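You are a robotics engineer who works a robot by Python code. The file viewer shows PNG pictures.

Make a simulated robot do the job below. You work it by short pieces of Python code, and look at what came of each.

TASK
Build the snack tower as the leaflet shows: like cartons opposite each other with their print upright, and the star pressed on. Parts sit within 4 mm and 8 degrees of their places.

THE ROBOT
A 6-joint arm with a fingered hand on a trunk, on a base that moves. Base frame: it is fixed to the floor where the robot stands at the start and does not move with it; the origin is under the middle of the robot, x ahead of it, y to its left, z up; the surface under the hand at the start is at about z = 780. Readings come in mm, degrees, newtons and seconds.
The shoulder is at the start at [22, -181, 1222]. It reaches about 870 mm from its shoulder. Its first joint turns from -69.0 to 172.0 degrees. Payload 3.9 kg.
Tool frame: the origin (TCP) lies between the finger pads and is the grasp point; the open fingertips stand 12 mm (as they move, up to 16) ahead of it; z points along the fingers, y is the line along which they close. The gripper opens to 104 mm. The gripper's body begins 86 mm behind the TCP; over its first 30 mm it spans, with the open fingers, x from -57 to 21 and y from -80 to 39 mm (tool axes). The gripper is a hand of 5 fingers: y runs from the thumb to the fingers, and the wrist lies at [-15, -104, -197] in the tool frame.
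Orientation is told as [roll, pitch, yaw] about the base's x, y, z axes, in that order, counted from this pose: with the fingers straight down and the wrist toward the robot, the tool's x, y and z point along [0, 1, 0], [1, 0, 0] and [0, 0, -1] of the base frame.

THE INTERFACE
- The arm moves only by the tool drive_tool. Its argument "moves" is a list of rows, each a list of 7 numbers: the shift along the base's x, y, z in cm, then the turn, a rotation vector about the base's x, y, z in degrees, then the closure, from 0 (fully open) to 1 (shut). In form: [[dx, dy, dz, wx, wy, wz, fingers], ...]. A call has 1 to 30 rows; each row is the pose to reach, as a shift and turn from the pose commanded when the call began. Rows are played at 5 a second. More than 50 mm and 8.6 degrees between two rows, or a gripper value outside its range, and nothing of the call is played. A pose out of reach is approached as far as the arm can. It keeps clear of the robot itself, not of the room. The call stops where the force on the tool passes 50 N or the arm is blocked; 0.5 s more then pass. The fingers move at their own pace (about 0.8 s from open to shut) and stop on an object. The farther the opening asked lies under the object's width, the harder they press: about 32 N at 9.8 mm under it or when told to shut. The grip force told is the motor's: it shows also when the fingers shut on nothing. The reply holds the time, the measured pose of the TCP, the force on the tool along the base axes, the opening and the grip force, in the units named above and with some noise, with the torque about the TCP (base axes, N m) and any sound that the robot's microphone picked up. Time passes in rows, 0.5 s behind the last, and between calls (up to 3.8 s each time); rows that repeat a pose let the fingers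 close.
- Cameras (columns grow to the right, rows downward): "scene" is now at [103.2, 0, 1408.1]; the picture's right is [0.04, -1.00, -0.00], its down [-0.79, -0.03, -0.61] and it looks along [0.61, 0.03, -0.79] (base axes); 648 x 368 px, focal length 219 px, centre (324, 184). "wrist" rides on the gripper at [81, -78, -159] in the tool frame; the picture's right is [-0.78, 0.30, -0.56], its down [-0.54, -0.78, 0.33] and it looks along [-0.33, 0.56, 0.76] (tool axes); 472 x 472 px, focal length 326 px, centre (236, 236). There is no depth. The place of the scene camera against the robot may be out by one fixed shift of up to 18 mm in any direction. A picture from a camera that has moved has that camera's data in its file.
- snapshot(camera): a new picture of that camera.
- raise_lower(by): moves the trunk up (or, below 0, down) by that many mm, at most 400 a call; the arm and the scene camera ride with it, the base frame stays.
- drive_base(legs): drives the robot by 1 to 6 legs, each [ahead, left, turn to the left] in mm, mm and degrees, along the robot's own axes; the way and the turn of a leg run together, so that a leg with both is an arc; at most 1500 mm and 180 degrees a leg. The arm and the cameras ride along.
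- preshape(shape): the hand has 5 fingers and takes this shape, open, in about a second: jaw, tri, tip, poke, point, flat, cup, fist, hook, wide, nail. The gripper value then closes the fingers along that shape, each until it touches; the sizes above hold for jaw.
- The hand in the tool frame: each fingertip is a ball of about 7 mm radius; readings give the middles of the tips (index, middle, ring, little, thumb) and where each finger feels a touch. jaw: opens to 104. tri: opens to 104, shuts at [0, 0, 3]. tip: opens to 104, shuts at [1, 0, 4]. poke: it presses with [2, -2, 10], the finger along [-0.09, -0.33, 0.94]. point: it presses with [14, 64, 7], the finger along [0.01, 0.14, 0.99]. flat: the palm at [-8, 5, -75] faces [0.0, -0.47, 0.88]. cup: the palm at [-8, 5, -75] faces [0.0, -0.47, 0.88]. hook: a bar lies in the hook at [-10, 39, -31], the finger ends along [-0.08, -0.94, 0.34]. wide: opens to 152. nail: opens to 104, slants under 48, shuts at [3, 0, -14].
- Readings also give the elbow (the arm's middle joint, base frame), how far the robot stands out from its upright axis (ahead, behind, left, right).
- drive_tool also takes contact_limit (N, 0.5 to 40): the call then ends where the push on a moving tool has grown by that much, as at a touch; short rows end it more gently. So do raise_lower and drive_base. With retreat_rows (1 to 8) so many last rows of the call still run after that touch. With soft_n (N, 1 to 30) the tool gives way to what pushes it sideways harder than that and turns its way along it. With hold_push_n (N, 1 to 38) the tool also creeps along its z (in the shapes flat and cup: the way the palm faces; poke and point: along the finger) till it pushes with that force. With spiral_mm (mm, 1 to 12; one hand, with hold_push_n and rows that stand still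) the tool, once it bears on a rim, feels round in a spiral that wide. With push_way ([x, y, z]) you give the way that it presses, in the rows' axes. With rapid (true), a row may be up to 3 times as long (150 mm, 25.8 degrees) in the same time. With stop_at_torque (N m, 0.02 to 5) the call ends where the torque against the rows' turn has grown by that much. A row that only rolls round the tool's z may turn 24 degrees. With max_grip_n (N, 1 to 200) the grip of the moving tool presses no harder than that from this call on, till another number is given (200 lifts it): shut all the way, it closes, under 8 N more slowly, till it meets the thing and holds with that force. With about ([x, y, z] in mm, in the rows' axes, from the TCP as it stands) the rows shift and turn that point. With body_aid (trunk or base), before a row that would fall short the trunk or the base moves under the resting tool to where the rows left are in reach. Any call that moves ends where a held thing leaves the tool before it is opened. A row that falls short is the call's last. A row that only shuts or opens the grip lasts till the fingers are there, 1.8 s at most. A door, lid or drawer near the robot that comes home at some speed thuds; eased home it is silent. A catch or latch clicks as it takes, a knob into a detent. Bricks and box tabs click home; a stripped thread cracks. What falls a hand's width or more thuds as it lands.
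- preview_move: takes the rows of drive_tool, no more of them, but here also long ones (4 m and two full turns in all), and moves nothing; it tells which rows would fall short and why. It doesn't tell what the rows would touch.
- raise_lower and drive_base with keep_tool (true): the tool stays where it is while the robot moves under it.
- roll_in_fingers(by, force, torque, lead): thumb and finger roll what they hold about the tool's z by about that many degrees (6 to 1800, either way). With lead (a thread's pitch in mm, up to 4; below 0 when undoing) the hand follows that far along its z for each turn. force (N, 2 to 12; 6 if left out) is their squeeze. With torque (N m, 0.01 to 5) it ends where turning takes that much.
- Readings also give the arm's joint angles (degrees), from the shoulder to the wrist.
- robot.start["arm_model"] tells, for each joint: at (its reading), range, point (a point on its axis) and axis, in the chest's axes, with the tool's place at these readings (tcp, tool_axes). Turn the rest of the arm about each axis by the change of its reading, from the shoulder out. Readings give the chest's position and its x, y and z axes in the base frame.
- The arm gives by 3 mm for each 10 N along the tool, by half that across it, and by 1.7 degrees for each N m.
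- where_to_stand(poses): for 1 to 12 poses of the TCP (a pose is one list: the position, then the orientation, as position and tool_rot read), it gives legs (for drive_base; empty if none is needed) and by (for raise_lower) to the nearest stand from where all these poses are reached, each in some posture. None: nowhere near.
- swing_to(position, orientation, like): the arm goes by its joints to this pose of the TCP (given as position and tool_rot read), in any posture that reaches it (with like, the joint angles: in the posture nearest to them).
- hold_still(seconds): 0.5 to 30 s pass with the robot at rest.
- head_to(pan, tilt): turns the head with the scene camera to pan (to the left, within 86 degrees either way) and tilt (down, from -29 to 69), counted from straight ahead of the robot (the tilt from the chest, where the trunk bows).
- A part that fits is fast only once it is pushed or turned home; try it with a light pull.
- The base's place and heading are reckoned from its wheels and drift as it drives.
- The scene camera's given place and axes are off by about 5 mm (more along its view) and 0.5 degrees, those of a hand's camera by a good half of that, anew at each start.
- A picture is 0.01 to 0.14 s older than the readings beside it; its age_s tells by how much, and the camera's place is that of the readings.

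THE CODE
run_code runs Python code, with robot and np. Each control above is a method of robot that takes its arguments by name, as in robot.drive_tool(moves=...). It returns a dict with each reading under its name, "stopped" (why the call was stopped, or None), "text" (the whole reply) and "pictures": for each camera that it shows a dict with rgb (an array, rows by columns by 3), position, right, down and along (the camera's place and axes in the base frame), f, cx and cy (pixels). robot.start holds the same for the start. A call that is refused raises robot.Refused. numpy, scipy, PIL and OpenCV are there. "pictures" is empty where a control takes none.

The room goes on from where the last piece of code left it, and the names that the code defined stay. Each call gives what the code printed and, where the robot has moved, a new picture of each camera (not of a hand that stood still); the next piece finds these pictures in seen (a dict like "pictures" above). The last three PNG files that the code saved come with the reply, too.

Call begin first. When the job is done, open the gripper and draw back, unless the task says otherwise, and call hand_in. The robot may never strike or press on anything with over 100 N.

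Request:
begin()

```text
The code runs in /workdir/runs/start0.
t: 0.0
position: [457.9, -220.6, 1071.3]
tool_rot: [0.1, 0.2, -0.1]
contact_force: [-1.5, 0.0, 0.1]
moment: [-0.02, 0.02, -0.01]
finger_gap: 103.5
grip_force: 0.1
shape: jaw
fingertips: [[6.3, 57.8, 2.9], [-11.1, 59.8, 4.7], [-27.6, 58.9, 0.6], [-44.5, 57.1, -18.8], [-0.2, -58.6, 2.0]]
joint angles: [-17.7, 147.1, 0.0, 136.2, 45.1, -24.5, 109.0]
elbow: [146.9, -361.2, 1472.6]
trunk travel left (down, up): [-327.0, 130.0]
robot x, y, heading: [-2.6, -0.9, 0.0]
stands out: [534.0, 284.0, 284.0, 439.0]
chest position: [-16.0, -3.1, 1222.1]
chest axes: [[0.9989, 0.0001, -0.0468], [0.0, 1.0, 0.0028], [0.0468, -0.0028, 0.9989]]
head pan, tilt: [2.5, 49.8]
at 0 s; pictures: scene, wrist
```

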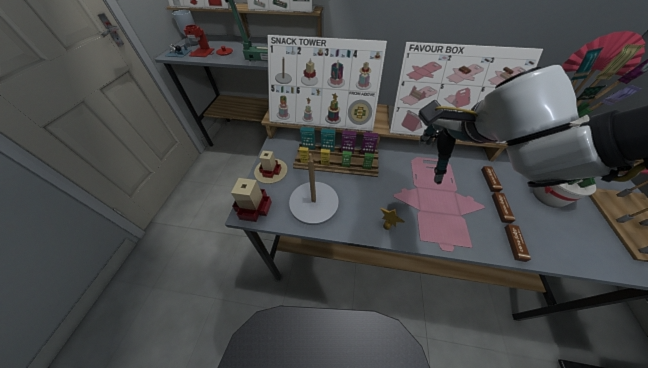

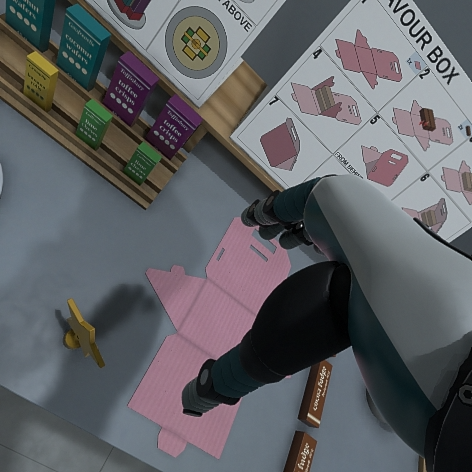

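```python
from PIL import Image
import json
print(robot.start.keys())
print(robot.start['arm_model'])
for k,p in robot.start['pictures'].items():
    print(k,{a:b for a,b in p.items() if a!='rgb'})
def crop(p,box,s,name):
    im=Image.fromarray(p['rgb']).crop(box)
    im=im.resize((int(im.width*s),int(im.height*s)),Image.BICUBIC); im.save(name)
p=robot.start['pictures']['scene']
crop(p,(255,25,405,135),7,'a.png')
crop(p,(215,110,425,250),5,'b.png')
print([x for x in dir(robot) if not x.startswith('_')])
```

```text
dict_keys(['stopped', 'text', 't', 'position', 'tool_rot', 'contact_force', 'moment', 'finger_gap', 'grip_force', 'shape', 'fingertips', 'joint angles', 'elbow', 'trunk travel left (down, up)', 'robot x, y, heading', 'stands out', 'chest position', 'chest axes', 'head pan, tilt', 'pictures', 'arm_model'])
{'at': [-17.7, 147.13, 0.0, 136.17, 45.05, -24.54, 109.04], 'range': [[-66.0, 170.0], [-23.0, 147.0], [0.0, 0.0], [2.0, 144.0], [-164.0, 164.0], [-115.0, 115.0], [-172.0, 172.0]], 'point': [[38.9, -108.2, 1.3], [38.9, -177.9, 1.5], [64.2, -231.5, 81.2], [151.6, -356.8, 257.9], [223.6, -330.2, 191.5], [366.7, -229.7, 66.1], [401.8, -229.9, 23.8]], 'axis': [[-0.0001, -1.0, 0.0028], [-0.9529, 0.001, 0.3032], [0.0, 0.0, 0.0], [0.1647, 0.8414, 0.5148], [0.4763, 0.3892, -0.7885], [0.7276, 0.329, 0.6019], [0.6383, -0.0033, -0.7698]], 'slides': [False, False, False, False, False, False, False], 'tcp': [480.2, -215.5, -126.1], 'tool_axes': [[-0.0001, 1.0, -0.0044], [0.9989, 0.0003, 0.0465], [0.0465, -0.0044, -0.9989]]}
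scene {'position': array([ 103.2,    0. , 1408.1]), 'right': array([ 0.0439, -0.999 , -0.0049]), 'down': array([-0.7921, -0.0318, -0.6096]), 'along': array([ 0.6088,  0.0306, -0.7927]), 'f': 219.0, 'cx': 324.0, 'cy': 184.0, 'age_s': 0.023}
wrist {'position': array([ 380.1, -139.9, 1231.2]), 'right': array([ 0.2966, -0.7768,  0.5556]), 'down': array([-0.7766, -0.5348, -0.3332]), 'along': array([ 0.5559, -0.3326, -0.7618]), 'f': 326.1, 'cx': 236.0, 'cy': 236.0, 'age_s': 0.041}
['Refused', 'start']
at 0 s; pictures: a.png, b.png
```

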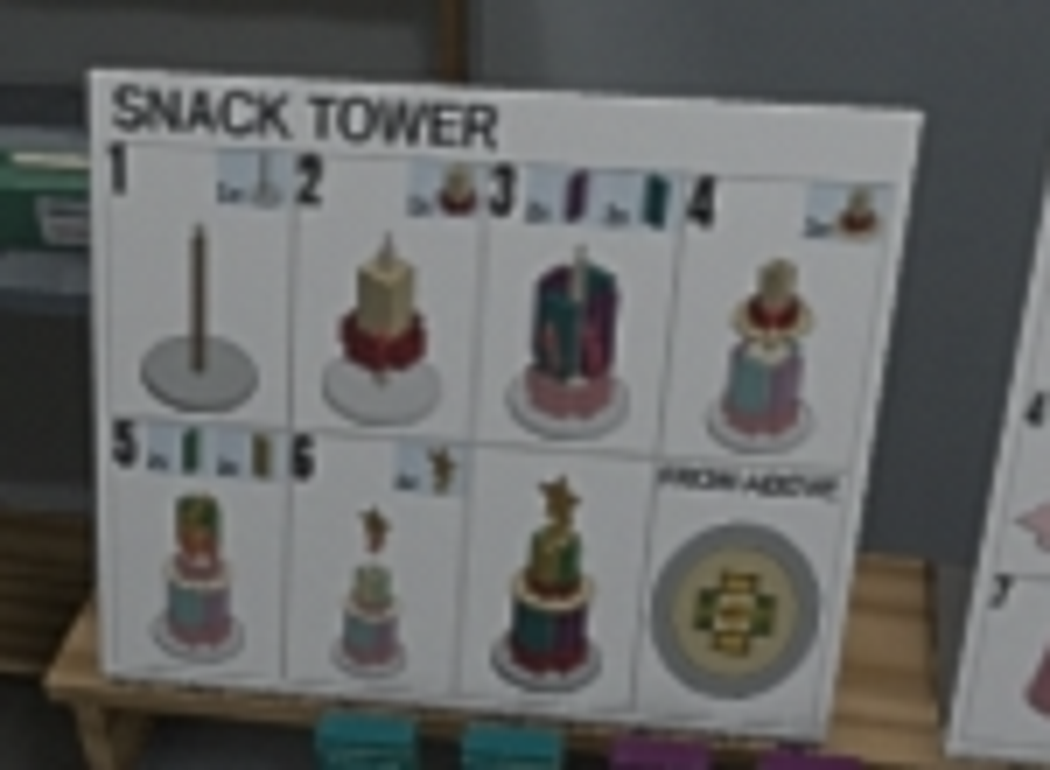

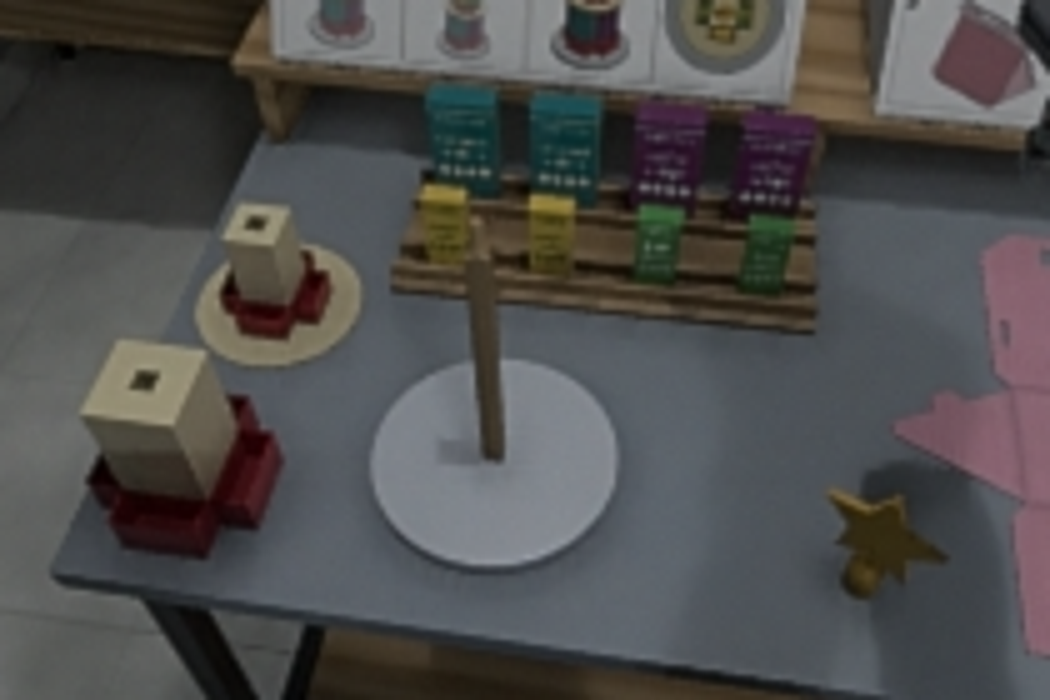

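```python
from scipy.spatial.transform import Rotation as Rot
import cv2, pickle
np.set_printoptions(precision=2,suppress=True,linewidth=150)
R0=np.array([[0,1,0],[1,0,0],[0,0,-1.]]).T
def rpy2R(r): return Rot.from_euler('xyz',r,degrees=True).as_matrix()@R0
def R2rpy(R): return Rot.from_matrix(R@R0.T).as_euler('xyz',degrees=True)
S={'last':robot.start}
S['p']=np.array(robot.start['position']); S['R']=rpy2R(robot.start['tool_rot'])
def ray(p,u,v):
    d=p['along']+p['right']*(u-p['cx'])/p['f']+p['down']*(v-p['cy'])/p['f']; return d/np.linalg.norm(d)
def onz(p,u,v,z):
    d=ray(p,u,v); return p['position']+d*(z-p['position'][2])/d[2]
def proj(p,X):
    X=np.asarray(X,float)-p['position']; z=X@p['along']
    return np.stack([p['cx']+p['f']*(X@p['right'])/z,p['cy']+p['f']*(X@p['down'])/z],-1)
def tri(obs):
    A=np.zeros((3,3));b=np.zeros(3)
    for p,u,v in obs:
        d=ray(p,u,v);M=np.eye(3)-np.outer(d,d);A+=M;b+=M@p['position']
    X=np.linalg.solve(A,b)
    return X,[np.round(proj(p,X)-[u,v],1) for p,u,v in obs]
w=robot.start['pictures']['wrist']
CAMP=S['R'].T@(w['position']-S['p']); CAMR=S['R'].T@np.array([w['right'],w['down'],w['along']]).T
print(CAMP,CAMR)
def rows_to(p0,Ra,p1,Rb,g,step=30,astep=6,pb=None,Rbase=None):
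    pb=p0 if pb is None else pb; Rbase=Ra if Rbase is None else Rbase
    rv=Rot.from_matrix(Rb@Ra.T).as_rotvec()
    n=int(max(1,np.ceil(np.linalg.norm(p1-p0)/step),np.ceil(np.degrees(np.linalg.norm(rv))/astep)))
    out=[]
    for i in range(1,n+1):
        s=i/n; p=p0+(p1-p0)*s; R=Rot.from_rotvec(rv*s).as_matrix()@Ra
        out.append([*((p-pb)/10),*Rot.from_matrix(R@Rbase.T).as_rotvec(degrees=True),g])
    return [[float(x) for x in r] for r in out]
def prev(p,R,g=0):
    r=robot.preview_move(moves=rows_to(S['p'],S['R'],np.array(p,float),R,g,1e4,1e4)); return r['text']
for rp in ([0,-30,0],[0,-30,30],[20,-30,20],[0,-20,30]):
    R=rpy2R(rp); print(rp,(R@CAMR).T,R@CAMP)
sc=robot.start['pictures']['scene']
for n,(u,v) in dict(base=(314,203),big=(252,208),small=(271,171),star=(387,227),rackL=(293,168),rackR=(378,176),tableFL=(226,224),tableF=(400,244)).items(): print(n,onz(sc,u,v,780))
print(prev([680,-50,1130],rpy2R([0,-30,30])))
```

```text
[  80.84  -78.5  -159.49] [[-0.78 -0.54 -0.33]
 [ 0.3  -0.77  0.56]
 [-0.56  0.33  0.76]]
[0, -30, 0] [[-0.02 -0.78  0.63]
 [-0.5  -0.54 -0.68]
 [ 0.86 -0.33 -0.38]] [-147.72   80.84   98.87]
[0, -30, 30] [[ 0.37 -0.68  0.63]
 [-0.17 -0.72 -0.68]
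 [ 0.91  0.14 -0.38]] [-168.35   -3.85   98.87]
[20, -30, 20] [[ 0.43 -0.82  0.37]
 [-0.26 -0.51 -0.82]
 [ 0.86  0.26 -0.44]] [-154.61  -33.48  114.49]
[0, -20, 30] [[ 0.46 -0.63  0.63]
 [-0.26 -0.77 -0.58]
 [ 0.85  0.1  -0.52]] [-151.54    5.86  123.02]
base [502.99  54.58 780.  ]
big [474.81 260.32 780.  ]
small [639.72 228.06 780.  ]
star [ 423.44 -180.79  780.  ]
rackL [658.18 146.49 780.  ]
rackR [ 631.12 -174.65  780.  ]
tableFL [412.76 328.61 780.  ]
tableF [ 369.11 -212.19  780.  ]
would fall short: row 1 (row 1: joint 2 at its end (1 is at the shoulder); short by 276.0 mm and 40.0 degrees; another posture of the arm reaches the last pose; with body_aid the robot looks for a place from which the rows are in reach)
fingertips at the last pose, as now bent (base frame): [[721.0, -18.0, 1159.0], [731.0, -32.0, 1158.0], [737.0, -48.0, 1162.0], [735.0, -67.0, 1177.0], [636.0, -75.0, 1101.0]]
at 0 s; pictures: scene, wrist
```

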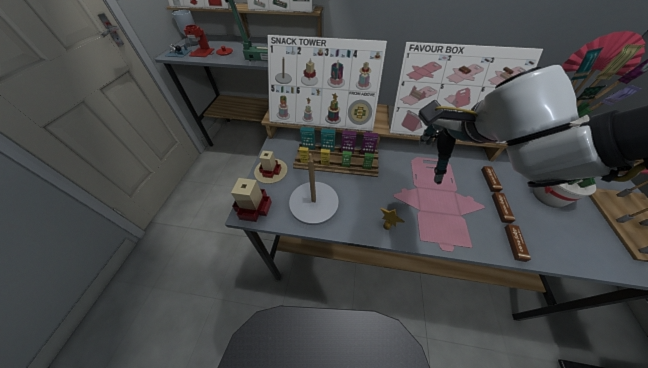

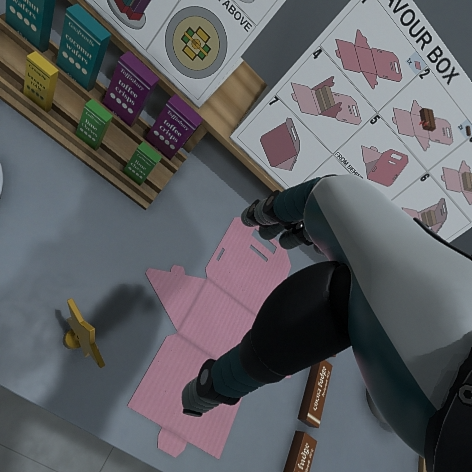

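```python
from scipy.optimize import least_squares
AM=robot.start['arm_model']
Q0=np.array(AM['at']);PT=np.array(AM['point']);AX=np.array(AM['axis']);RG=np.array(AM['range'])
JI=[0,1,3,4,5,6]
def rotm(a,t):
    K=np.array([[0,-a[2],a[1]],[a[2],0,-a[0]],[-a[1],a[0],0]]);return np.eye(3)+np.sin(t)*K+(1-np.cos(t))*K@K
for j in JI: AX[j]/=np.linalg.norm(AX[j])
def chest(r=None):
    r=S['last'] if r is None else r
    return np.array(r['chest position']),np.array(r['chest axes']).T
def fk(q,ch=None,pts=False):
    cp,cR=chest() if ch is None else ch
    R=np.eye(3);t=np.zeros(3);P=[]
    for j in JI:
        P.append(cp+cR@(R@PT[j]+t))
        Rj=rotm(AX[j],np.radians(q[j]-Q0[j])); t=t+R@(PT[j]-Rj@PT[j]); R=R@Rj
    p=cp+cR@(R@np.array(AM['tcp'])+t); RR=cR@R@np.array(AM['tool_axes']).T
    return (p,RR,np.array(P)) if pts else (p,RR)
print(fk(Q0,pts=True))
def ik1(p,R,q0,ch=None):
    def f(x):
        q=np.zeros(7);q[JI]=x;pp,RR=fk(q,ch)
        return np.r_[pp-p,200*Rot.from_matrix(RR@R.T).as_rotvec()]
    s=least_squares(f,np.clip(np.array(q0)[JI],RG[JI,0]+.01,RG[JI,1]-.01),bounds=(RG[JI,0],RG[JI,1]),max_nfev=40)
    q=np.zeros(7);q[JI]=s.x;return q,np.linalg.norm(s.fun)
def ikall(p,R,ch=None,n=16):
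    rs=np.random.RandomState(0);out=[]
    for i in range(n):
        q0=RG[:,0]+rs.rand(7)*(RG[:,1]-RG[:,0])
        q,e=ik1(np.array(p,float),R,q0,ch)
        if e<1 and not any(np.abs(q-o).max()<2 for o in out): out.append(q)
    return out
import time;t0=time.time()
for p,rp in [([458,-220,1071],[0,0,0]),([680,-50,1130],[0,-30,30]),([500,-150,1100],[0,0,0]),([500,-150,900],[0,0,0]),([500,-150,900],[0,0,90]),([500,50,900],[0,0,45]),([500,-150,1100],[0,-90,0]),([500,-150,1100],[90,0,0])]:
    print(p,rp)
    for q in ikall(p,rpy2R(rp)): print('   ',q,fk(q,pts=True)[2][2])
print(time.time()-t0)
```

```text
(array([ 457.77, -218.2 , 1073.06]), array([[-0.,  1., -0.],
       [ 1.,  0., -0.],
       [-0., -0., -1.]]), array([[  22.92, -111.3 , 1221.28],
       [  22.93, -181.  , 1221.28],
       [ 147.5 , -360.61, 1471.62],
       [ 216.32, -333.81, 1402.  ],
       [ 353.39, -232.95, 1270.32],
       [ 386.47, -233.03, 1226.43]]))
[458, -220, 1071] [0, 0, 0]
    [-18.   146.36   0.   136.09  44.74 -24.92 108.71] [ 147.93 -364.34 1468.68]
[680, -50, 1130] [0, -30, 30]
    [  54.65    4.25    0.     80.82 -146.56   71.76  156.63] [ 301.44 -205.55 1041.65]
    [ 54.02 -12.74   0.    91.27  15.18 -80.15 -18.2 ] [ 293.82 -108.07 1043.13]
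[500, -150, 1100] [0, 0, 0]
[500, -150, 900] [0, 0, 0]
    [ 20.89 -18.42   0.   112.08 -17.42 -92.3   -6.83] [149.66 -76.44 932.4 ]
[500, -150, 900] [0, 0, 90]
    [  38.34   16.06    0.     74.49 -126.7   109.09   99.36] [ 232.78 -272.59  980.42]
[500, 50, 900] [0, 0, 45]
[500, -150, 1100] [0, -90, 0]
    [ -2.79 -18.54   0.   115.33 -39.27  19.81  23.66] [ 22.97 -75.79 906.04]
    [  -2.62   11.2     0.    117.39 -151.95  -16.13  161.23] [  22.9  -245.35  895.24]
    [ -5.75  -3.23   0.   134.86  95.31  -2.32 -97.6 ] [   4.27 -162.39  889.99]
[500, -150, 1100] [90, 0, 0]
    [  16.45   32.7     0.     95.03  -70.99   52.46 -157.04] [ 118.38 -359.88  957.96]
    [-48.68 142.17   0.   118.92  94.85  67.25  91.27] [ 245.66 -383.95 1361.46]
    [ 13.79  40.74   0.   118.85  97.9  -43.44  50.17] [ 100.7  -397.07  981.05]
4.784207582473755
at 0 s; pictures: none, as the robot has not moved
```

```python
def upd(r,resync=True):
    S['last']=r
    if resync: S['p']=np.array(r['position'],float); S['R']=rpy2R(r['tool_rot'])
    return r
def brief(r):
    print('stop:',r['stopped'],'| p',r['position'],'rot',r['tool_rot'],'F',r['contact_force'],'M',r['moment'],'gap',r['finger_gap'],'grip',r['grip_force'],'q',r['joint angles'])
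r=upd(robot.raise_lower(by=125)); print(r['text'])
q0=np.array(r['joint angles'])
for p,rp in [([500,-300,1250],[0,-40,0]),([500,-300,1250],[45,-30,20]),([480,-300,1250],[90,0,90]),([550,-300,1200],[0,-20,0])]:
    print(p,rp)
    for q in ikall(p,rpy2R(rp)):
        P=np.array([fk(q0+(q-q0)*s)[0] for s in np.linspace(0,1,11)])
        print('   ',q,P.min(0),P.max(0))
```

```text
t: 2.1
position: [454.1, -223.8, 1204.5]
tool_rot: [0.5, -1.3, 0.1]
contact_force: [0.0, -0.3, 0.4]
moment: [0.0, 0.0, 0.02]
finger_gap: 103.5
grip_force: 0.0
shape: jaw
fingertips: [[6.3, 57.8, 2.9], [-11.1, 59.8, 4.7], [-27.6, 58.9, 0.6], [-44.5, 57.1, -18.8], [-0.2, -58.6, 2.0]]
joint angles: [-20.2, 147.0, 0.0, 134.9, 44.1, -23.9, 109.7]
elbow: [135.3, -362.6, 1599.1]
trunk travel left (down, up): [-452.0, 5.0]
robot x, y, heading: [-2.6, -0.9, 0.0]
stands out: [530.0, 284.0, 284.0, 441.0]
chest position: [-27.5, -3.7, 1348.2]
chest axes: [[1.0, 0.0, -0.001], [0.0, 1.0, 0.0031], [0.001, -0.0031, 1.0]]
head pan, tilt: [2.5, 49.8]
[500, -300, 1250] [0, -40, 0]
    [-20.15  99.09   0.   131.35 -10.4  -42.95 106.8 ] [ 455.36 -300.   1207.59] [ 500.   -220.48 1250.  ]
    [  13.29   78.02    0.    126.2  -144.34   47.98 -128.99] [ 410.48 -300.   1207.59] [ 500.   -145.9  1339.29]
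    [ 12.74  37.41   0.   136.89  16.46 -68.66  28.41] [ 455.36 -324.12 1207.59] [ 500.   -220.48 1264.34]
[500, -300, 1250] [45, -30, 20]
    [ 27.95  50.56   0.    75.86 -62.55  71.92 152.29] [ 455.36 -332.35 1207.59] [ 505.27 -209.93 1422.34]
    [ 24.81  62.2    0.    97.99 121.91 -60.04  -9.52] [ 455.36 -409.13 1207.59] [ 500.   -220.48 1278.49]
    [ -39.55  131.15    0.     77.33 -129.88  -64.07  -80.4 ] [ 455.36 -303.8  1207.59] [ 610.35 -220.48 1423.06]
[480, -300, 1250] [90, 0, 90]
[550, -300, 1200] [0, -20, 0]
    [ 31.33  20.1    0.   118.88  18.06 -91.68   9.54] [ 455.36 -428.83 1200.  ] [ 550.   -220.48 1299.86]
    [  31.91   45.35    0.    106.75 -138.63   77.13 -167.88] [ 443.72 -300.   1200.  ] [ 550.   -194.43 1392.79]
at 2 s; pictures: scene, wrist
```

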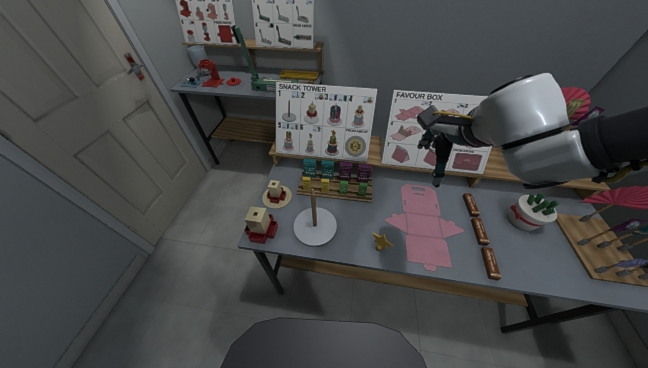

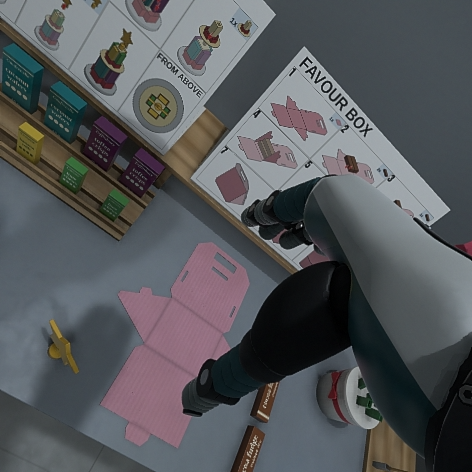

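```python
PICS={}
PICS['s0']=robot.start['pictures']['scene'];PICS['w0']=robot.start['pictures']['wrist'];PICS['s1']=seen['scene'];PICS['w1']=seen['wrist']
r=upd(robot.swing_to(position=[560,-300,1200],orientation=[0,-25,0],like=[28,20,0,119,18,-88,9.5])); brief(r)
r=upd(robot.drive_base(legs=[[0,200,0]])); print(r['text'])
print(fk(np.array(r['joint angles'])))
```

```text
stop: None | p [560.8, -297.9, 1201.1] rot [0.1, -24.9, 0.0] F [-0.4, -0.5, 0.7] M [0.0, -0.01, 0.02] gap 103.5 grip 0.2 q [-33.7, 131.7, 0.0, 113.8, -9.0, -27.9, 139.7]
t: 7.3
position: [560.3, -100.2, 1199.5]
tool_rot: [0.1, -24.9, 0.0]
contact_force: [0.2, -0.3, 0.7]
moment: [0.03, 0.03, -0.04]
finger_gap: 103.5
grip_force: 0.1
shape: jaw
fingertips: [[6.3, 57.8, 2.9], [-11.1, 59.8, 4.7], [-27.6, 58.9, 0.6], [-44.5, 57.1, -18.8], [-0.2, -58.6, 2.0]]
joint angles: [-33.7, 131.3, 0.0, 113.9, -9.0, -27.9, 139.4]
elbow: [157.9, -232.2, 1514.1]
trunk travel left (down, up): [-452.0, 5.0]
robot x, y, heading: [0.6, 201.8, -0.1]
stands out: [625.0, 284.0, 284.0, 512.0]
chest position: [-27.6, 194.7, 1348.6]
chest axes: [[1.0, 0.0006, -0.001], [-0.0006, 1.0, 0.0033], [0.001, -0.0033, 1.0]]
head pan, tilt: [2.5, 49.8]
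(array([ 559.89,  -97.87, 1202.19]), array([[-0.  ,  0.91,  0.42],
       [ 1.  ,  0.  ,  0.  ],
       [ 0.  ,  0.42, -0.91]]))
at 7 s; pictures: scene, wrist
```

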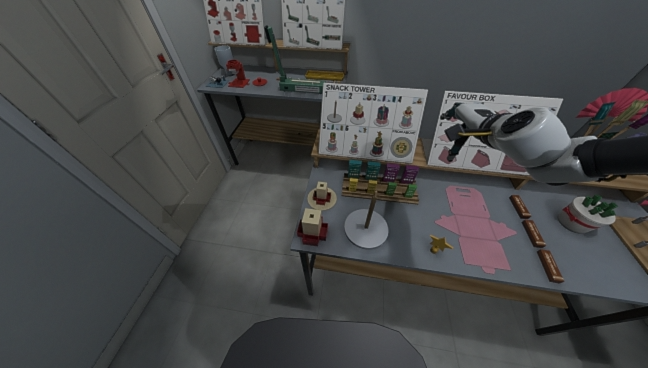

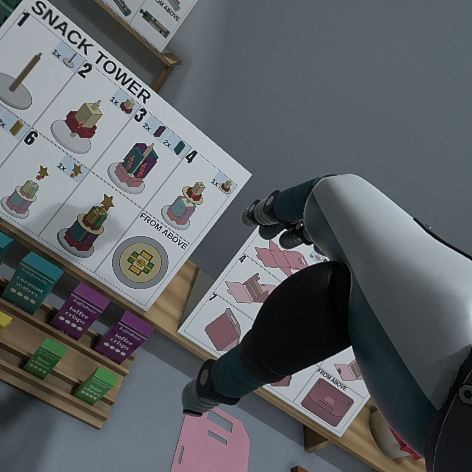

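```python
PICS['s2']=seen['scene'];PICS['w2']=seen['wrist']
S['g']=0.0
def track(wps,q=None,ch=None,p0=None,Ra=None,verbose=True):
    q=np.array(S['last']['joint angles']) if q is None else q
    p0=S['p'] if p0 is None else p0; Ra=S['R'] if Ra is None else Ra; worst=0;mm=999
    for p1,Rb in wps:
        p1=np.array(p1,float);rv=Rot.from_matrix(Rb@Ra.T).as_rotvec()
        n=int(max(1,np.ceil(np.linalg.norm(p1-p0)/40),np.ceil(np.degrees(np.linalg.norm(rv))/10)))
        for i in range(1,n+1):
            q,e=ik1(p0+(p1-p0)*i/n,Rot.from_rotvec(rv*i/n).as_matrix()@Ra,q,ch);worst=max(worst,e)
            mm=min(mm,np.minimum(q-RG[:,0],RG[:,1]-q)[JI].min())
        if verbose: print('  trk',p1,q,'err',round(worst,1),'margin',round(mm,1))
        p0,Ra=p1,Rb
    return q,worst,mm
def path(wps,g=None,step=30,astep=6,hold=1,quiet=False,**kw):
    g=S['g'] if g is None else g; S['g']=g
    p0,Ra=S['p'].copy(),S['R'].copy(); poses=[]
    for p1,Rb in wps:
        p1=np.array(p1,float);rv=Rot.from_matrix(Rb@Ra.T).as_rotvec()
        n=int(max(1,np.ceil(np.linalg.norm(p1-p0)/step),np.ceil(np.degrees(np.linalg.norm(rv))/astep)))
        for i in range(1,n+1): poses.append((p0+(p1-p0)*i/n,Rot.from_rotvec(rv*i/n).as_matrix()@Ra))
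        p0,Ra=p1,Rb
    poses+= [poses[-1]]*hold
    while poses:
        ch_,poses=poses[:30],poses[30:]
        rows=[[float(x) for x in [*((p-S['p'])/10),*Rot.from_matrix(R@S['R'].T).as_rotvec(degrees=True),g]] for p,R in ch_]
        r=robot.drive_tool(moves=rows,**kw); S['last']=r
        if r['stopped'] or np.linalg.norm(np.array(r['position'])-ch_[-1][0])>12:
            upd(r); print('!!',r['text']); return r
        S['p'],S['R']=ch_[-1][0].copy(),ch_[-1][1].copy()
    if not quiet: brief(r)
    return r
def go(p,R=None,**kw):
    R=S['R'] if R is None else (rpy2R(R) if np.ndim(R)==1 else R)
    return path([(p,R)],**kw)
def snap(c='wrist'):
    return robot.snapshot(camera=c)['pictures'][c]
track([([680,20,1160],rpy2R([0,-25,0]))])
print(prev([680,20,1160],rpy2R([0,-25,0])))
a=[tri([(PICS['w2'],253,174),(PICS['w1'],275,13)]),tri([(PICS['w2'],151,313),(PICS['w1'],166,152),(PICS['w0'],198,107)])]
print(a)
```

```text
trk [ 680.   20. 1160.] [-46.09 147.     0.   103.92 -28.92 -36.61 172.  ] err 106.3 margin 0.0
would fall short: row 1 (row 1: joint 2 at its end (1 is at the shoulder); short by 118.0 mm and 0.0 degrees; another posture of the arm reaches the last pose; with body_aid the robot looks for a place from which the rows are in reach)
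fingertips at the last pose, as now bent (base frame): [[734.0, 26.0, 1182.0], [735.0, 9.0, 1182.0], [733.0, -8.0, 1185.0], [723.0, -23.0, 1202.0], [627.0, 20.0, 1134.0]]
[(array([ 943.79, -172.67, 1140.85]), [array([-0.1,  0.3]), array([ 0.2, -0.3])]), (array([ 799.33, -158.39,  887.13]), [array([-1.8, -1.1]), array([-1.7,  2.7]), array([ 3.9, -1.8])])]
at 7 s; pictures: scene, wrist
```

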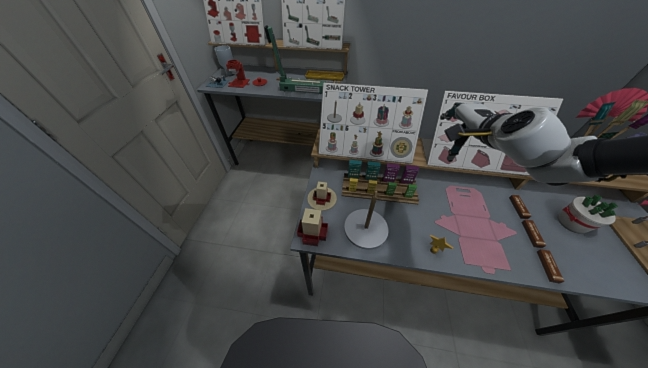

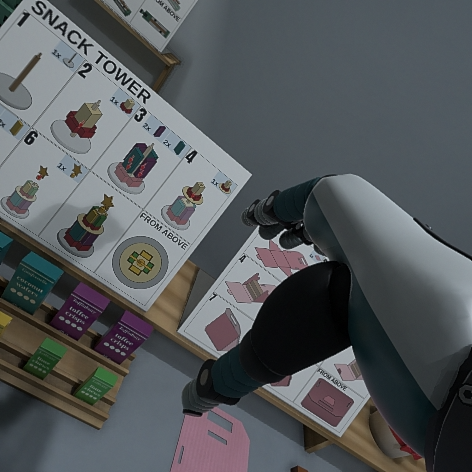

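```python
r=upd(robot.drive_base(legs=[[0,200,0]])); brief(r)
for p,rp in [([700,0,1140],[0,-25,0]),([700,-30,1140],[0,-25,15]),([720,-30,1120],[10,-25,0])]:
    track([(p,rpy2R(rp))])
```

```text
stop: None | p [561.3, 105.0, 1200.7] rot [0.1, -24.9, -0.1] F [-0.6, -0.3, 0.2] M [0.01, -0.04, -0.01] gap 103.5 grip 0.0 q [-33.7, 131.4, 0.0, 113.9, -9.0, -27.9, 139.4]
  trk [ 700.    0. 1140.] [-59.07 147.     0.    72.55 -23.15 -16.81 172.  ] err 44.5 margin 0.0
  trk [ 700.  -30. 1140.] [-58.23 144.11   0.    72.43 -35.6  -18.88 172.  ] err 88.6 margin 0.0
  trk [ 720.  -30. 1120.] [-62.58 147.     0.    68.25 -17.94 -15.24 172.  ] err 87.5 margin 0.0
at 10 s; pictures: scene, wrist
```

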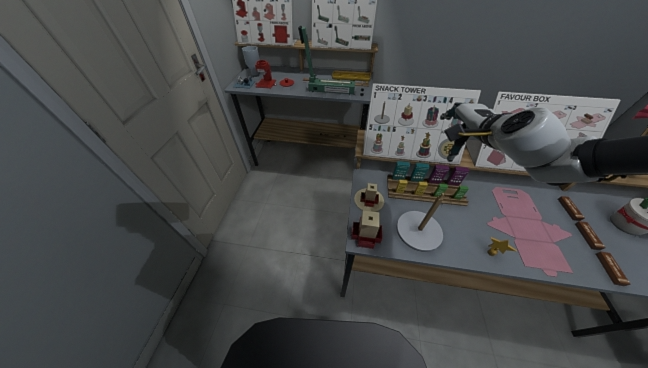

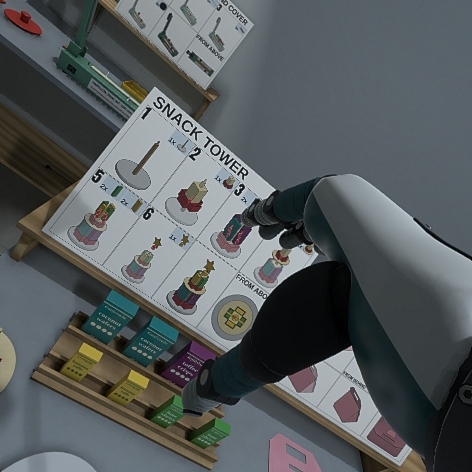

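```python
PICS['s3']=seen['scene'];PICS['w3']=seen['wrist']
q0=np.array(S['last']['joint angles'])
for p,rp in [([580,0,1200],[0,-25,0]),([580,0,1200],[0,-45,0]),([600,-50,1200],[0,-35,0]),([700,0,1140],[0,-25,0])]:
    print(p,rp)
    for q in ikall(p,rpy2R(rp),n=24):
        P=np.array([fk(q0+(q-q0)*s)[0] for s in np.linspace(0,1,11)])
        print('   ',q,P.min(0),P.max(0),'elbow',fk(q,pts=True)[2][2])
print(robot.where_to_stand(poses=[[700,0,1140,0,-25,0]]))
```

```text
[580, 0, 1200] [0, -25, 0]
    [ 28.07  41.21   0.   107.08  35.71 -69.49  11.88] [ 524.24 -137.7  1200.  ] [ 580.    108.92 1298.49] elbow [ 153.99    5.73 1142.78]
    [ -33.5   128.53    0.     87.37  -79.59   -4.38 -151.82] [ 559.14   -0.   1200.  ] [ 609.26  108.92 1278.6 ] elbow [ 149.25  -35.24 1503.96]
[580, 0, 1200] [0, -45, 0]
    [  12.47   64.01    0.     95.31 -127.22   23.26 -167.93] [ 543.03   -0.   1200.  ] [ 580.    108.92 1338.53] elbow [  70.93  -73.72 1213.27]
    [ 11.3   46.13   0.   110.38  23.71 -36.38  24.97] [ 541.19  -61.14 1200.  ] [ 580.    108.92 1252.95] elbow [  84.71  -14.79 1129.38]
    [-37.1  132.92   0.   111.47 150.41  46.22 -21.8 ] [ 516.88   -0.   1150.39] [ 580.    122.47 1201.46] elbow [ 170.35  -18.71 1510.25]
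    [-38.57 116.56   0.    94.85 -56.67 -33.   172.  ] [ 559.14    0.02 1200.01] [ 583.63  108.92 1211.23] elbow [ 126.15  -72.36 1445.55]
[600, -50, 1200] [0, -35, 0]
    [  25.35   57.74    0.     80.14 -112.13   38.81  166.58] [ 547.38  -53.45 1200.  ] [ 600.    108.92 1305.74] elbow [ 113.09  -56.11 1201.55]
    [ 23.26  47.96   0.   100.19  40.82 -48.56  10.04] [ 539.51 -140.4  1200.  ] [ 600.    108.92 1292.52] elbow [ 125.44  -22.04 1156.63]
    [ -38.88  124.97    0.     79.28  -84.76  -17.08 -148.7 ] [ 559.14  -50.   1200.  ] [ 621.28  108.92 1286.8 ] elbow [ 152.88  -47.56 1477.39]
    [-37.31 133.12   0.    98.86 146.74  26.14 -14.77] [ 544.68  -50.   1159.12] [ 600.    108.92 1201.46] elbow [ 171.45  -17.93 1510.33]
[700, 0, 1140] [0, -25, 0]
    [  47.74   34.15    0.     56.05 -134.11   49.28  155.51] [ 559.14 -123.81 1140.  ] [ 700.    108.92 1335.93] elbow [ 233.3    37.94 1186.31]
    [ 46.38  22.97   0.    71.65  26.43 -57.66  -8.41] [ 521.62 -265.89 1133.17] [ 700.    108.92 1339.53] elbow [ 251.73   94.56 1159.84]
{'stopped': None, 'text': 'legs: [[75.0, 0.0, 0.0]]\nby: 0.0', 'legs': [[75.0, 0.0, 0.0]], 'by': 0.0, 'pictures': {}}
at 10 s; pictures: scene, wrist
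```

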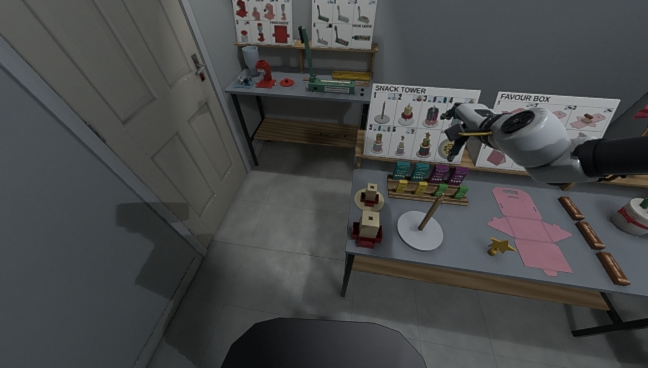

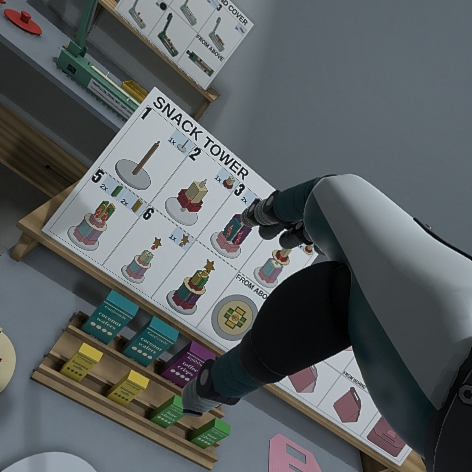

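```python
r=upd(robot.swing_to(position=[580,0,1200],orientation=[0,-45,0],like=[11.3,46.1,0,110.4,23.7,-36.4,25])); print(r['text'])
```

```text
t: 14.4
position: [579.9, 0.2, 1199.8]
tool_rot: [0.0, -45.0, 0.0]
contact_force: [0.0, 0.0, 0.6]
moment: [0.01, -0.05, 0.02]
finger_gap: 103.5
grip_force: 0.0
shape: jaw
fingertips: [[6.3, 57.8, 2.9], [-11.1, 59.8, 4.7], [-27.6, 58.9, 0.6], [-44.5, 57.1, -18.8], [-0.2, -58.6, 2.0]]
joint angles: [-36.1, 132.5, 0.0, 112.3, 150.9, 46.0, -22.9]
elbow: [168.7, -19.5, 1512.1]
trunk travel left (down, up): [-452.0, 5.0]
robot x, y, heading: [1.1, 400.6, -0.1]
stands out: [632.0, 284.0, 284.0, 507.0]
chest position: [-27.1, 401.8, 1347.1]
chest axes: [[1.0, -0.0003, -0.0011], [0.0003, 1.0, 0.0037], [0.0011, -0.0037, 1.0]]
head pan, tilt: [2.5, 49.8]
at 14 s; pictures: scene, wrist
```

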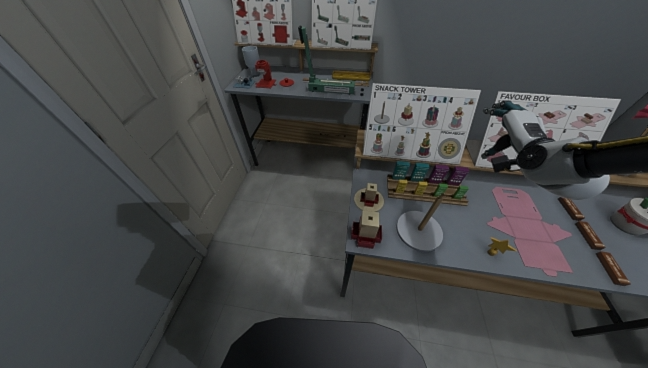

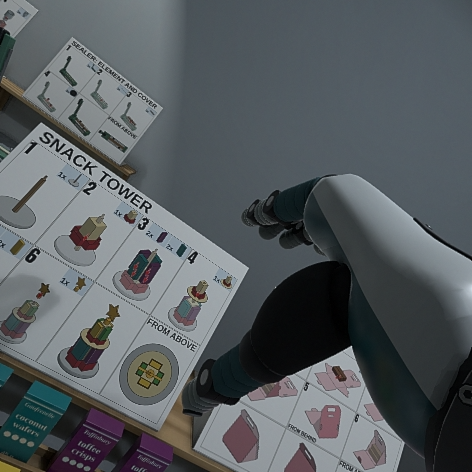

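```python
PICS['s4']=seen['scene'];PICS['w4']=seen['wrist']
for p,rp in [([700,0,1140],[0,-30,0]),([720,0,1140],[0,-40,0]),([700,30,1130],[0,-35,0]),([700,-30,1140],[0,-25,15]),([720,-30,1120],[10,-25,0])]:
    track([(p,rpy2R(rp))]); print(prev(p,rpy2R(rp))[:200])
```

```text
trk [ 700.    0. 1140.] [-61.32 147.     0.    77.51 121.16  31.44  27.11] err 37.6 margin 0.0
would fall short: row 1 (row 1: joint 2 at its end (1 is at the shoulder); short by 68.0 mm and 8.0 degrees; another posture of the arm reaches the last pose; with body_aid the robot looks for a place
  trk [ 720.    0. 1140.] [-65.56 147.     0.    75.19 126.29  42.94  22.28] err 48.2 margin 0.0
would fall short: row 1 (row 1: joint 2 at its end (1 is at the shoulder); short by 84.0 mm and 2.0 degrees; another posture of the arm reaches the last pose; with body_aid the robot looks for a place
  trk [ 700.   30. 1130.] [-61.25 147.     0.    83.02 127.17  40.22  19.05] err 53.7 margin 0.0
would fall short: row 1 (row 1: joint 2 at its end (1 is at the shoulder); short by 84.0 mm and 6.0 degrees; another posture of the arm reaches the last pose; with body_aid the robot looks for a place
  trk [ 700.  -30. 1140.] [-66.   145.63   0.    66.49  93.89  30.32  46.81] err 9.5 margin 0.0
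would fall short: row 1 (row 1: joint 1, 2 at its end (1 is at the shoulder); short by 6.0 mm and 1.0 degrees; another posture of the arm reaches the last pose; with body_aid the robot looks for a pla
  trk [ 720.  -30. 1120.] [-66.   147.     0.    68.62 106.13  27.21  49.14] err 30.9 margin 0.0
would fall short: row 1 (row 1: joint 2 at its end (1 is at the shoulder); short by 51.0 mm and 7.0 degrees; another posture of the arm reaches the last pose; with body_aid the robot looks for a place
at 14 s; pictures: scene, wrist
```

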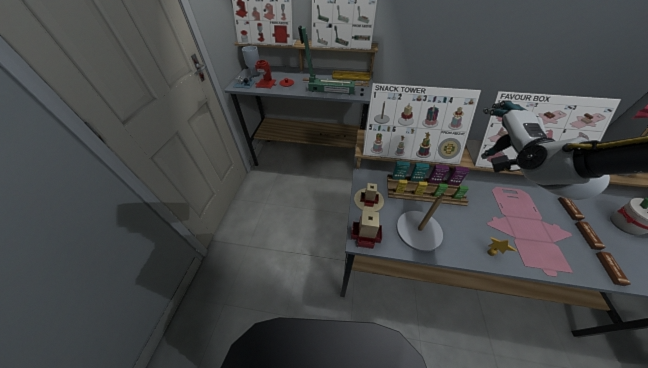

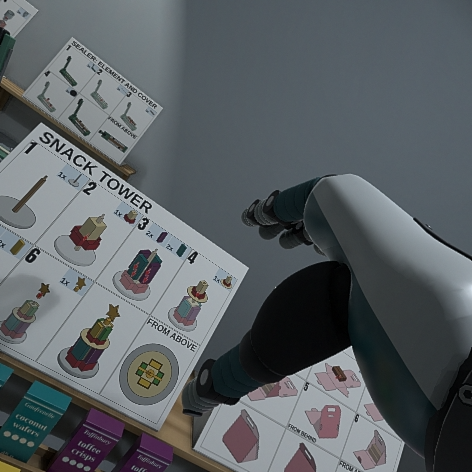

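```python
q0=np.array(S['last']['joint angles'])
for p,rp in [([600,150,1220],[0,-45,0]),([620,120,1220],[0,-35,0])]:
    print(p,rp)
    for q in ikall(p,rpy2R(rp),n=24):
        P=np.array([fk(q0+(q-q0)*s)[0] for s in np.linspace(0,1,11)])
        print('   ',q,P.min(0),P.max(0),'elbow',fk(q,pts=True)[2][2])
try:
    r=upd(robot.swing_to(position=[600,150,1220],orientation=[0,-45,0],like=[15,10,0,125,20,-50,15])); print(r['text'])
except robot.Refused as e: print(e)
```

```text
[600, 150, 1220] [0, -45, 0]
    [  24.92   36.5     0.    111.24 -155.54   51.36 -164.06] [ 399.77    2.72 1199.74] [ 600.    230.84 1415.65] elbow [ 150.75   27.13 1118.96]
    [ 24.65   7.15   0.   117.41   4.48 -59.92   3.73] [ 532.67    2.72 1172.33] [ 600.  150. 1220.] elbow [ 175.76  182.81 1061.79]
    [-43.73 143.56   0.   111.07 -25.43 -53.95 164.65] [ 513.96    2.72 1110.7 ] [ 600.  150. 1220.] elbow [ 217.36   27.09 1519.49]
[620, 120, 1220] [0, -35, 0]
    [-40.89 142.74   0.   102.34 -25.28 -33.52 166.41] [ 546.1     2.72 1149.09] [ 620.  120. 1220.] elbow [ 206.72   23.26 1527.3 ]
    [ 33.14  12.94   0.   110.01  10.65 -70.72   4.59] [ 542.56    2.35 1181.07] [ 620.  120. 1220.] elbow [ 212.97  149.88 1093.97]
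t: 19.6
position: [598.5, 150.2, 1219.9]
tool_rot: [0.2, -45.2, -0.4]
contact_force: [-0.2, 0.1, -0.1]
moment: [0.03, -0.02, 0.05]
finger_gap: 103.5
grip_force: 0.0
shape: jaw
fingertips: [[6.3, 57.8, 2.9], [-11.1, 59.8, 4.7], [-27.6, 58.9, 0.6], [-44.5, 57.1, -18.8], [-0.2, -58.6, 2.0]]
joint angles: [-43.7, 143.9, 0.0, 111.6, -24.9, -54.6, 164.6]
elbow: [216.6, 31.1, 1524.9]
trunk travel left (down, up): [-452.0, 5.0]
robot x, y, heading: [1.1, 400.6, -0.1]
stands out: [652.0, 284.0, 284.0, 454.0]
chest position: [-27.4, 401.9, 1349.7]
chest axes: [[1.0, -0.0003, -0.0013], [0.0003, 1.0, 0.003], [0.0013, -0.003, 1.0]]
head pan, tilt: [2.5, 49.8]
at 20 s; pictures: scene, wrist
```

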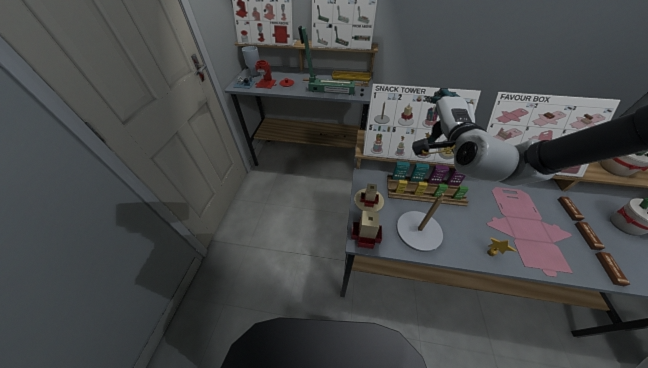

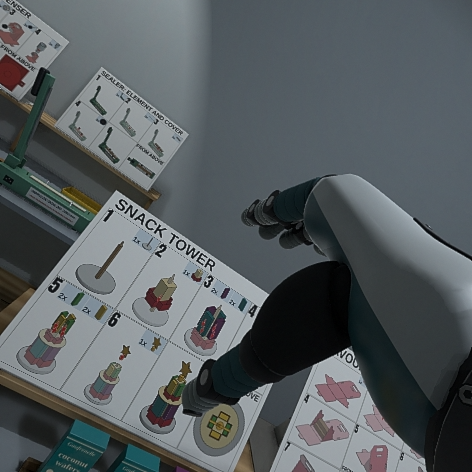

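```python
PICS['w5']=seen['wrist']
go([600,50,1220],[0,-35,0])
CH=[]
def logch(r): 
    CH.append((r['trunk travel left (down, up)'][1],np.array(r['chest position']),np.array(r['chest axes']).T,r['robot x, y, heading'])); print(r['stopped'],r['trunk travel left (down, up)'],r['chest position'],r['chest axes'][0],r['position'],r['joint angles'])
logch(S['last'])
for i in range(3):
    r=upd(robot.raise_lower(by=-80,keep_tool=True)); logch(r)
```

```text
stop: None | p [602.0, 49.4, 1219.3] rot [-0.3, -34.8, 0.5] F [-0.6, -0.2, 0.3] M [0.0, 0.01, 0.01] gap 103.5 grip 0.0 q [-36.8, 128.8, 0.0, 98.6, -36.6, -24.8, 163.7]
None [-452.0, 5.0] [-26.6, 401.0, 1349.5] [1.0, -0.0003, -0.0011] [602.0, 49.4, 1219.3] [-36.8, 128.8, 0.0, 98.6, -36.6, -24.8, 163.7]
None [-372.0, 85.0] [-21.7, 402.6, 1270.9] [0.9998, -0.0002, -0.0203] [601.7, 50.0, 1219.7] [-23.5, 126.3, 0.0, 102.9, -18.0, -17.4, 143.2]
None [-292.0, 165.0] [-7.9, 402.3, 1190.0] [0.9974, -0.0001, -0.0717] [601.2, 50.1, 1220.1] [-8.6, 127.2, 0.0, 108.7, 15.8, -15.8, 111.5]
None [-212.0, 245.0] [15.8, 402.8, 1105.0] [0.9875, 0.0002, -0.1578] [599.3, 50.1, 1221.3] [7.4, 134.4, 0.0, 110.9, 52.6, -14.7, 83.4]
at 27 s; pictures: scene, wrist
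```

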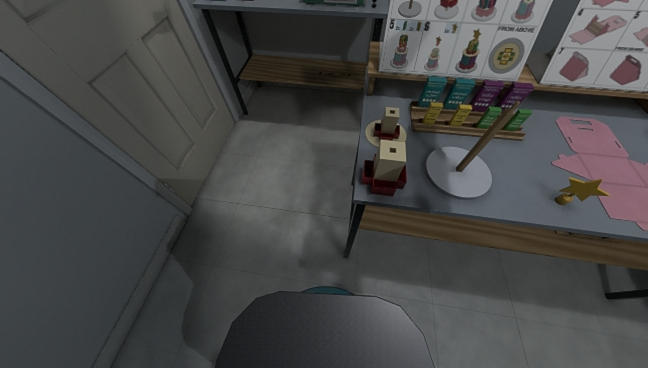

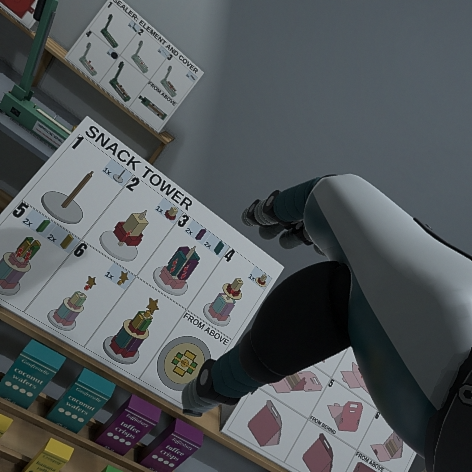

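```python
PICS['s6']=seen['scene'];PICS['w6']=seen['wrist']
q,e,m=track([([760,0,1110],rpy2R([0,-25,0]))])
if e<1:
    go([760,0,1110],[0,-25,0])
```

```text
trk [ 760.    0. 1110.] [-35.7  147.     0.    62.83  36.13  16.32 113.27] err 6.8 margin 0.0
at 27 s; pictures: none, as the robot has not moved
```

```python
for p,rp in [([750,-30,1110],[0,-25,10]),([740,-30,1120],[0,-25,10])]:
    q,e,m=track([(p,rpy2R(rp))])
    if e<1 and m>1:
        go(p,rp);break
```

```text
trk [ 750.  -30. 1110.] [-41.86 144.13   0.    49.91  39.35  33.06 105.51] err 3.6 margin 2.9
  trk [ 740.  -30. 1120.] [-38.54 143.11   0.    52.96  36.56  32.21 106.42] err 0.0 margin 3.9
!! t: 28.7
position: [661.5, 16.7, 1174.2]
tool_rot: [0.2, -30.6, 4.4]
contact_force: [0.2, 0.3, 0.1]
moment: [0.0, -0.02, -0.02]
finger_gap: 103.5
grip_force: 0.0
shape: jaw
fingertips: [[6.3, 57.8, 2.9], [-11.1, 59.8, 4.7], [-27.6, 58.9, 0.6], [-44.5, 57.1, -18.8], [-0.2, -58.6, 2.0]]
joint angles: [-8.3, 142.1, 0.0, 96.5, 85.2, 0.1, 55.3]
elbow: [158.1, 21.4, 1342.8]
out of reach, approached as far as the arm can: row 4 (row 4: the arm can't take that pose from this posture; short by 26.0 mm and 2.0 degrees)
joints allow a turn about the tool's z of: [0.0, 0.0]
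trunk travel left (down, up): [-212.0, 245.0]
robot x, y, heading: [1.1, 400.6, -0.1]
stands out: [723.0, 284.0, 284.0, 469.0]
chest position: [15.5, 402.9, 1105.9]
chest axes: [[0.9874, 0.0003, -0.1585], [0.0003, 1.0, 0.0035], [0.1585, -0.0035, 0.9874]]
head pan, tilt: [2.5, 49.8]
at 29 s; pictures: scene, wrist
```

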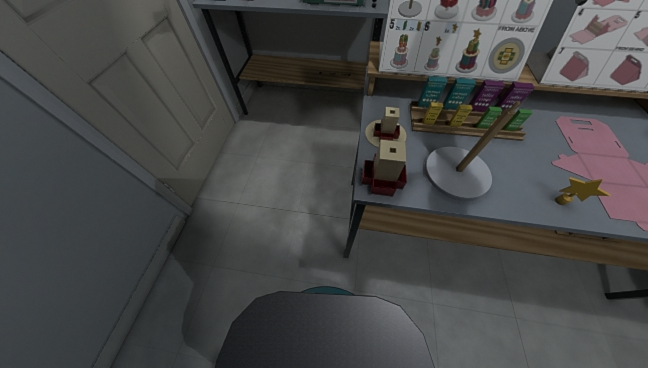

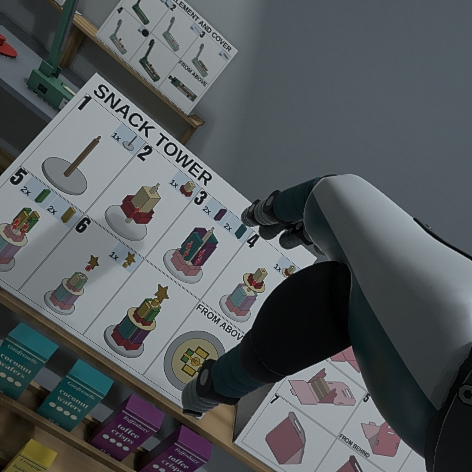

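```python
PICS['w7']=seen['wrist']
TAX=np.array(AM['tool_axes']).T; u_,s_,v_=np.linalg.svd(TAX); TAX=u_@v_; TCP0=np.array(AM['tcp'])
def fkj(q,ch):
    cp,cR=ch;R=cR.copy();t=cp.copy();P=np.zeros((6,3));A=np.zeros((6,3))
    for i,j in enumerate(JI):
        P[i]=R@PT[j]+t;A[i]=R@AX[j]
        Rj=rotm(AX[j],np.radians(q[j]-Q0[j])); t=t+R@(PT[j]-Rj@PT[j]); R=R@Rj
    p=R@TCP0+t
    J=np.vstack([np.cross(A,p-P).T,200*A.T])
    return p,R@TAX,J,P
def logR(M):
    v=np.array([M[2,1]-M[1,2],M[0,2]-M[2,0],M[1,0]-M[0,1]])/2;s=np.linalg.norm(v);c=(np.trace(M)-1)/2
    return v if s<1e-9 else v/s*np.arctan2(s,c)
def ikf(p,R,q0,ch,it=15):
    q=np.array(q0,float)
    for k in range(it):
        pp,RR,J,P=fkj(q,ch);e=np.r_[p-pp,200*logR(R@RR.T)];n=np.linalg.norm(e)
        if n<0.2:break
        dq=J.T@np.linalg.solve(J@J.T+(4+0.05*n*n)*np.eye(6),e)
        q[JI]=np.clip(q[JI]+np.degrees(dq),RG[JI,0],RG[JI,1])
    return q,n,np.linalg.svd(J,compute_uv=False)[-1]
def chest(r=None):
    r=S['last'] if r is None else r
    u_,s_,v_=np.linalg.svd(np.array(r['chest axes']).T)
    return np.array(r['chest position'],float),u_@v_
def track(wps,q=None,ch=None,p0=None,Ra=None,verbose=True,st=15,ast=4):
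    q=np.array(S['last']['joint angles']) if q is None else q; ch=chest() if ch is None else ch
    p0=S['p'] if p0 is None else p0; Ra=S['R'] if Ra is None else Ra; worst=0;mm=999;sm=999
    for p1,Rb in wps:
        p1=np.array(p1,float);rv=Rot.from_matrix(Rb@Ra.T).as_rotvec();an=np.linalg.norm(rv)
        n=int(max(1,np.ceil(np.linalg.norm(p1-p0)/st),np.ceil(np.degrees(an)/ast)))
        for i in range(1,n+1):
            q,e,s=ikf(p0+(p1-p0)*i/n,rotm(rv/max(an,1e-9),an*i/n)@Ra,q,ch);worst=max(worst,e);sm=min(sm,s)
            mm=min(mm,np.minimum(q-RG[:,0],RG[:,1]-q)[JI].min())
        if verbose: print('  trk',p1,np.round(q),'err',round(worst,1),'margin',round(mm,1),'sv',round(sm,1))
        p0,Ra=p1,Rb
    return q,worst,mm,sm
def ikall(p,R,ch=None,n=30):
    rs=np.random.RandomState(0);out=[];ch=chest() if ch is None else ch
    for i in range(n):
        q0=RG[:,0]+rs.rand(7)*(RG[:,1]-RG[:,0])
        q,e,s=ikf(np.array(p,float),R,q0,ch,60)
        if e<1 and not any(np.abs(q-o[0]).max()<3 for o in out): out.append((q,s))
    return out
def rect(p,quad,size,name):
    W,H=size;M=cv2.getPerspectiveTransform(np.float32(quad),np.float32([[0,0],[W,0],[W,H],[0,H]]))
    Image.fromarray(cv2.warpPerspective(p['rgb'],M,(W,H),flags=cv2.INTER_CUBIC)).save(name)
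def view(p,X,half,name,size=900,up=(0,0,1),gain=1.0,ret=False):
    # virtual upright camera looking at X, half-width 'half' mm
    a=np.array(X,float)-p['position'];D=np.linalg.norm(a);a/=D;r=np.cross(a,up);r/=np.linalg.norm(r);d=np.cross(a,r)
    f=size/2*D/half;v=dict(position=p['position'],right=r,down=d,along=a,f=f,cx=size/2,cy=size/2)
    K=np.array([[p['f'],0,p['cx']],[0,p['f'],p['cy']],[0,0,1]]);Kv=np.array([[f,0,size/2],[0,f,size/2],[0,0,1]])
    H=K@np.array([p['right'],p['down'],p['along']])@np.array([r,d,a]).T@np.linalg.inv(Kv)
    T=np.array([[1,0,-.5],[0,1,-.5],[0,0,1]])
    im=cv2.warpPerspective(p['rgb'],T@H@np.linalg.inv(T),(size,size),flags=cv2.INTER_CUBIC|cv2.WARP_INVERSE_MAP)
    v['rgb']=np.clip(im*float(gain),0,255).astype(np.uint8)
    if name: Image.fromarray(v['rgb']).save(name)
    return v
v=view(PICS['w7'],[872,40,1010],230,'a.png',1300,gain=1.4)
v=view(PICS['w4'],[872,40,1010],230,'b.png',1300,gain=1.4)
```

```text
at 29 s; pictures: a.png, b.png
```

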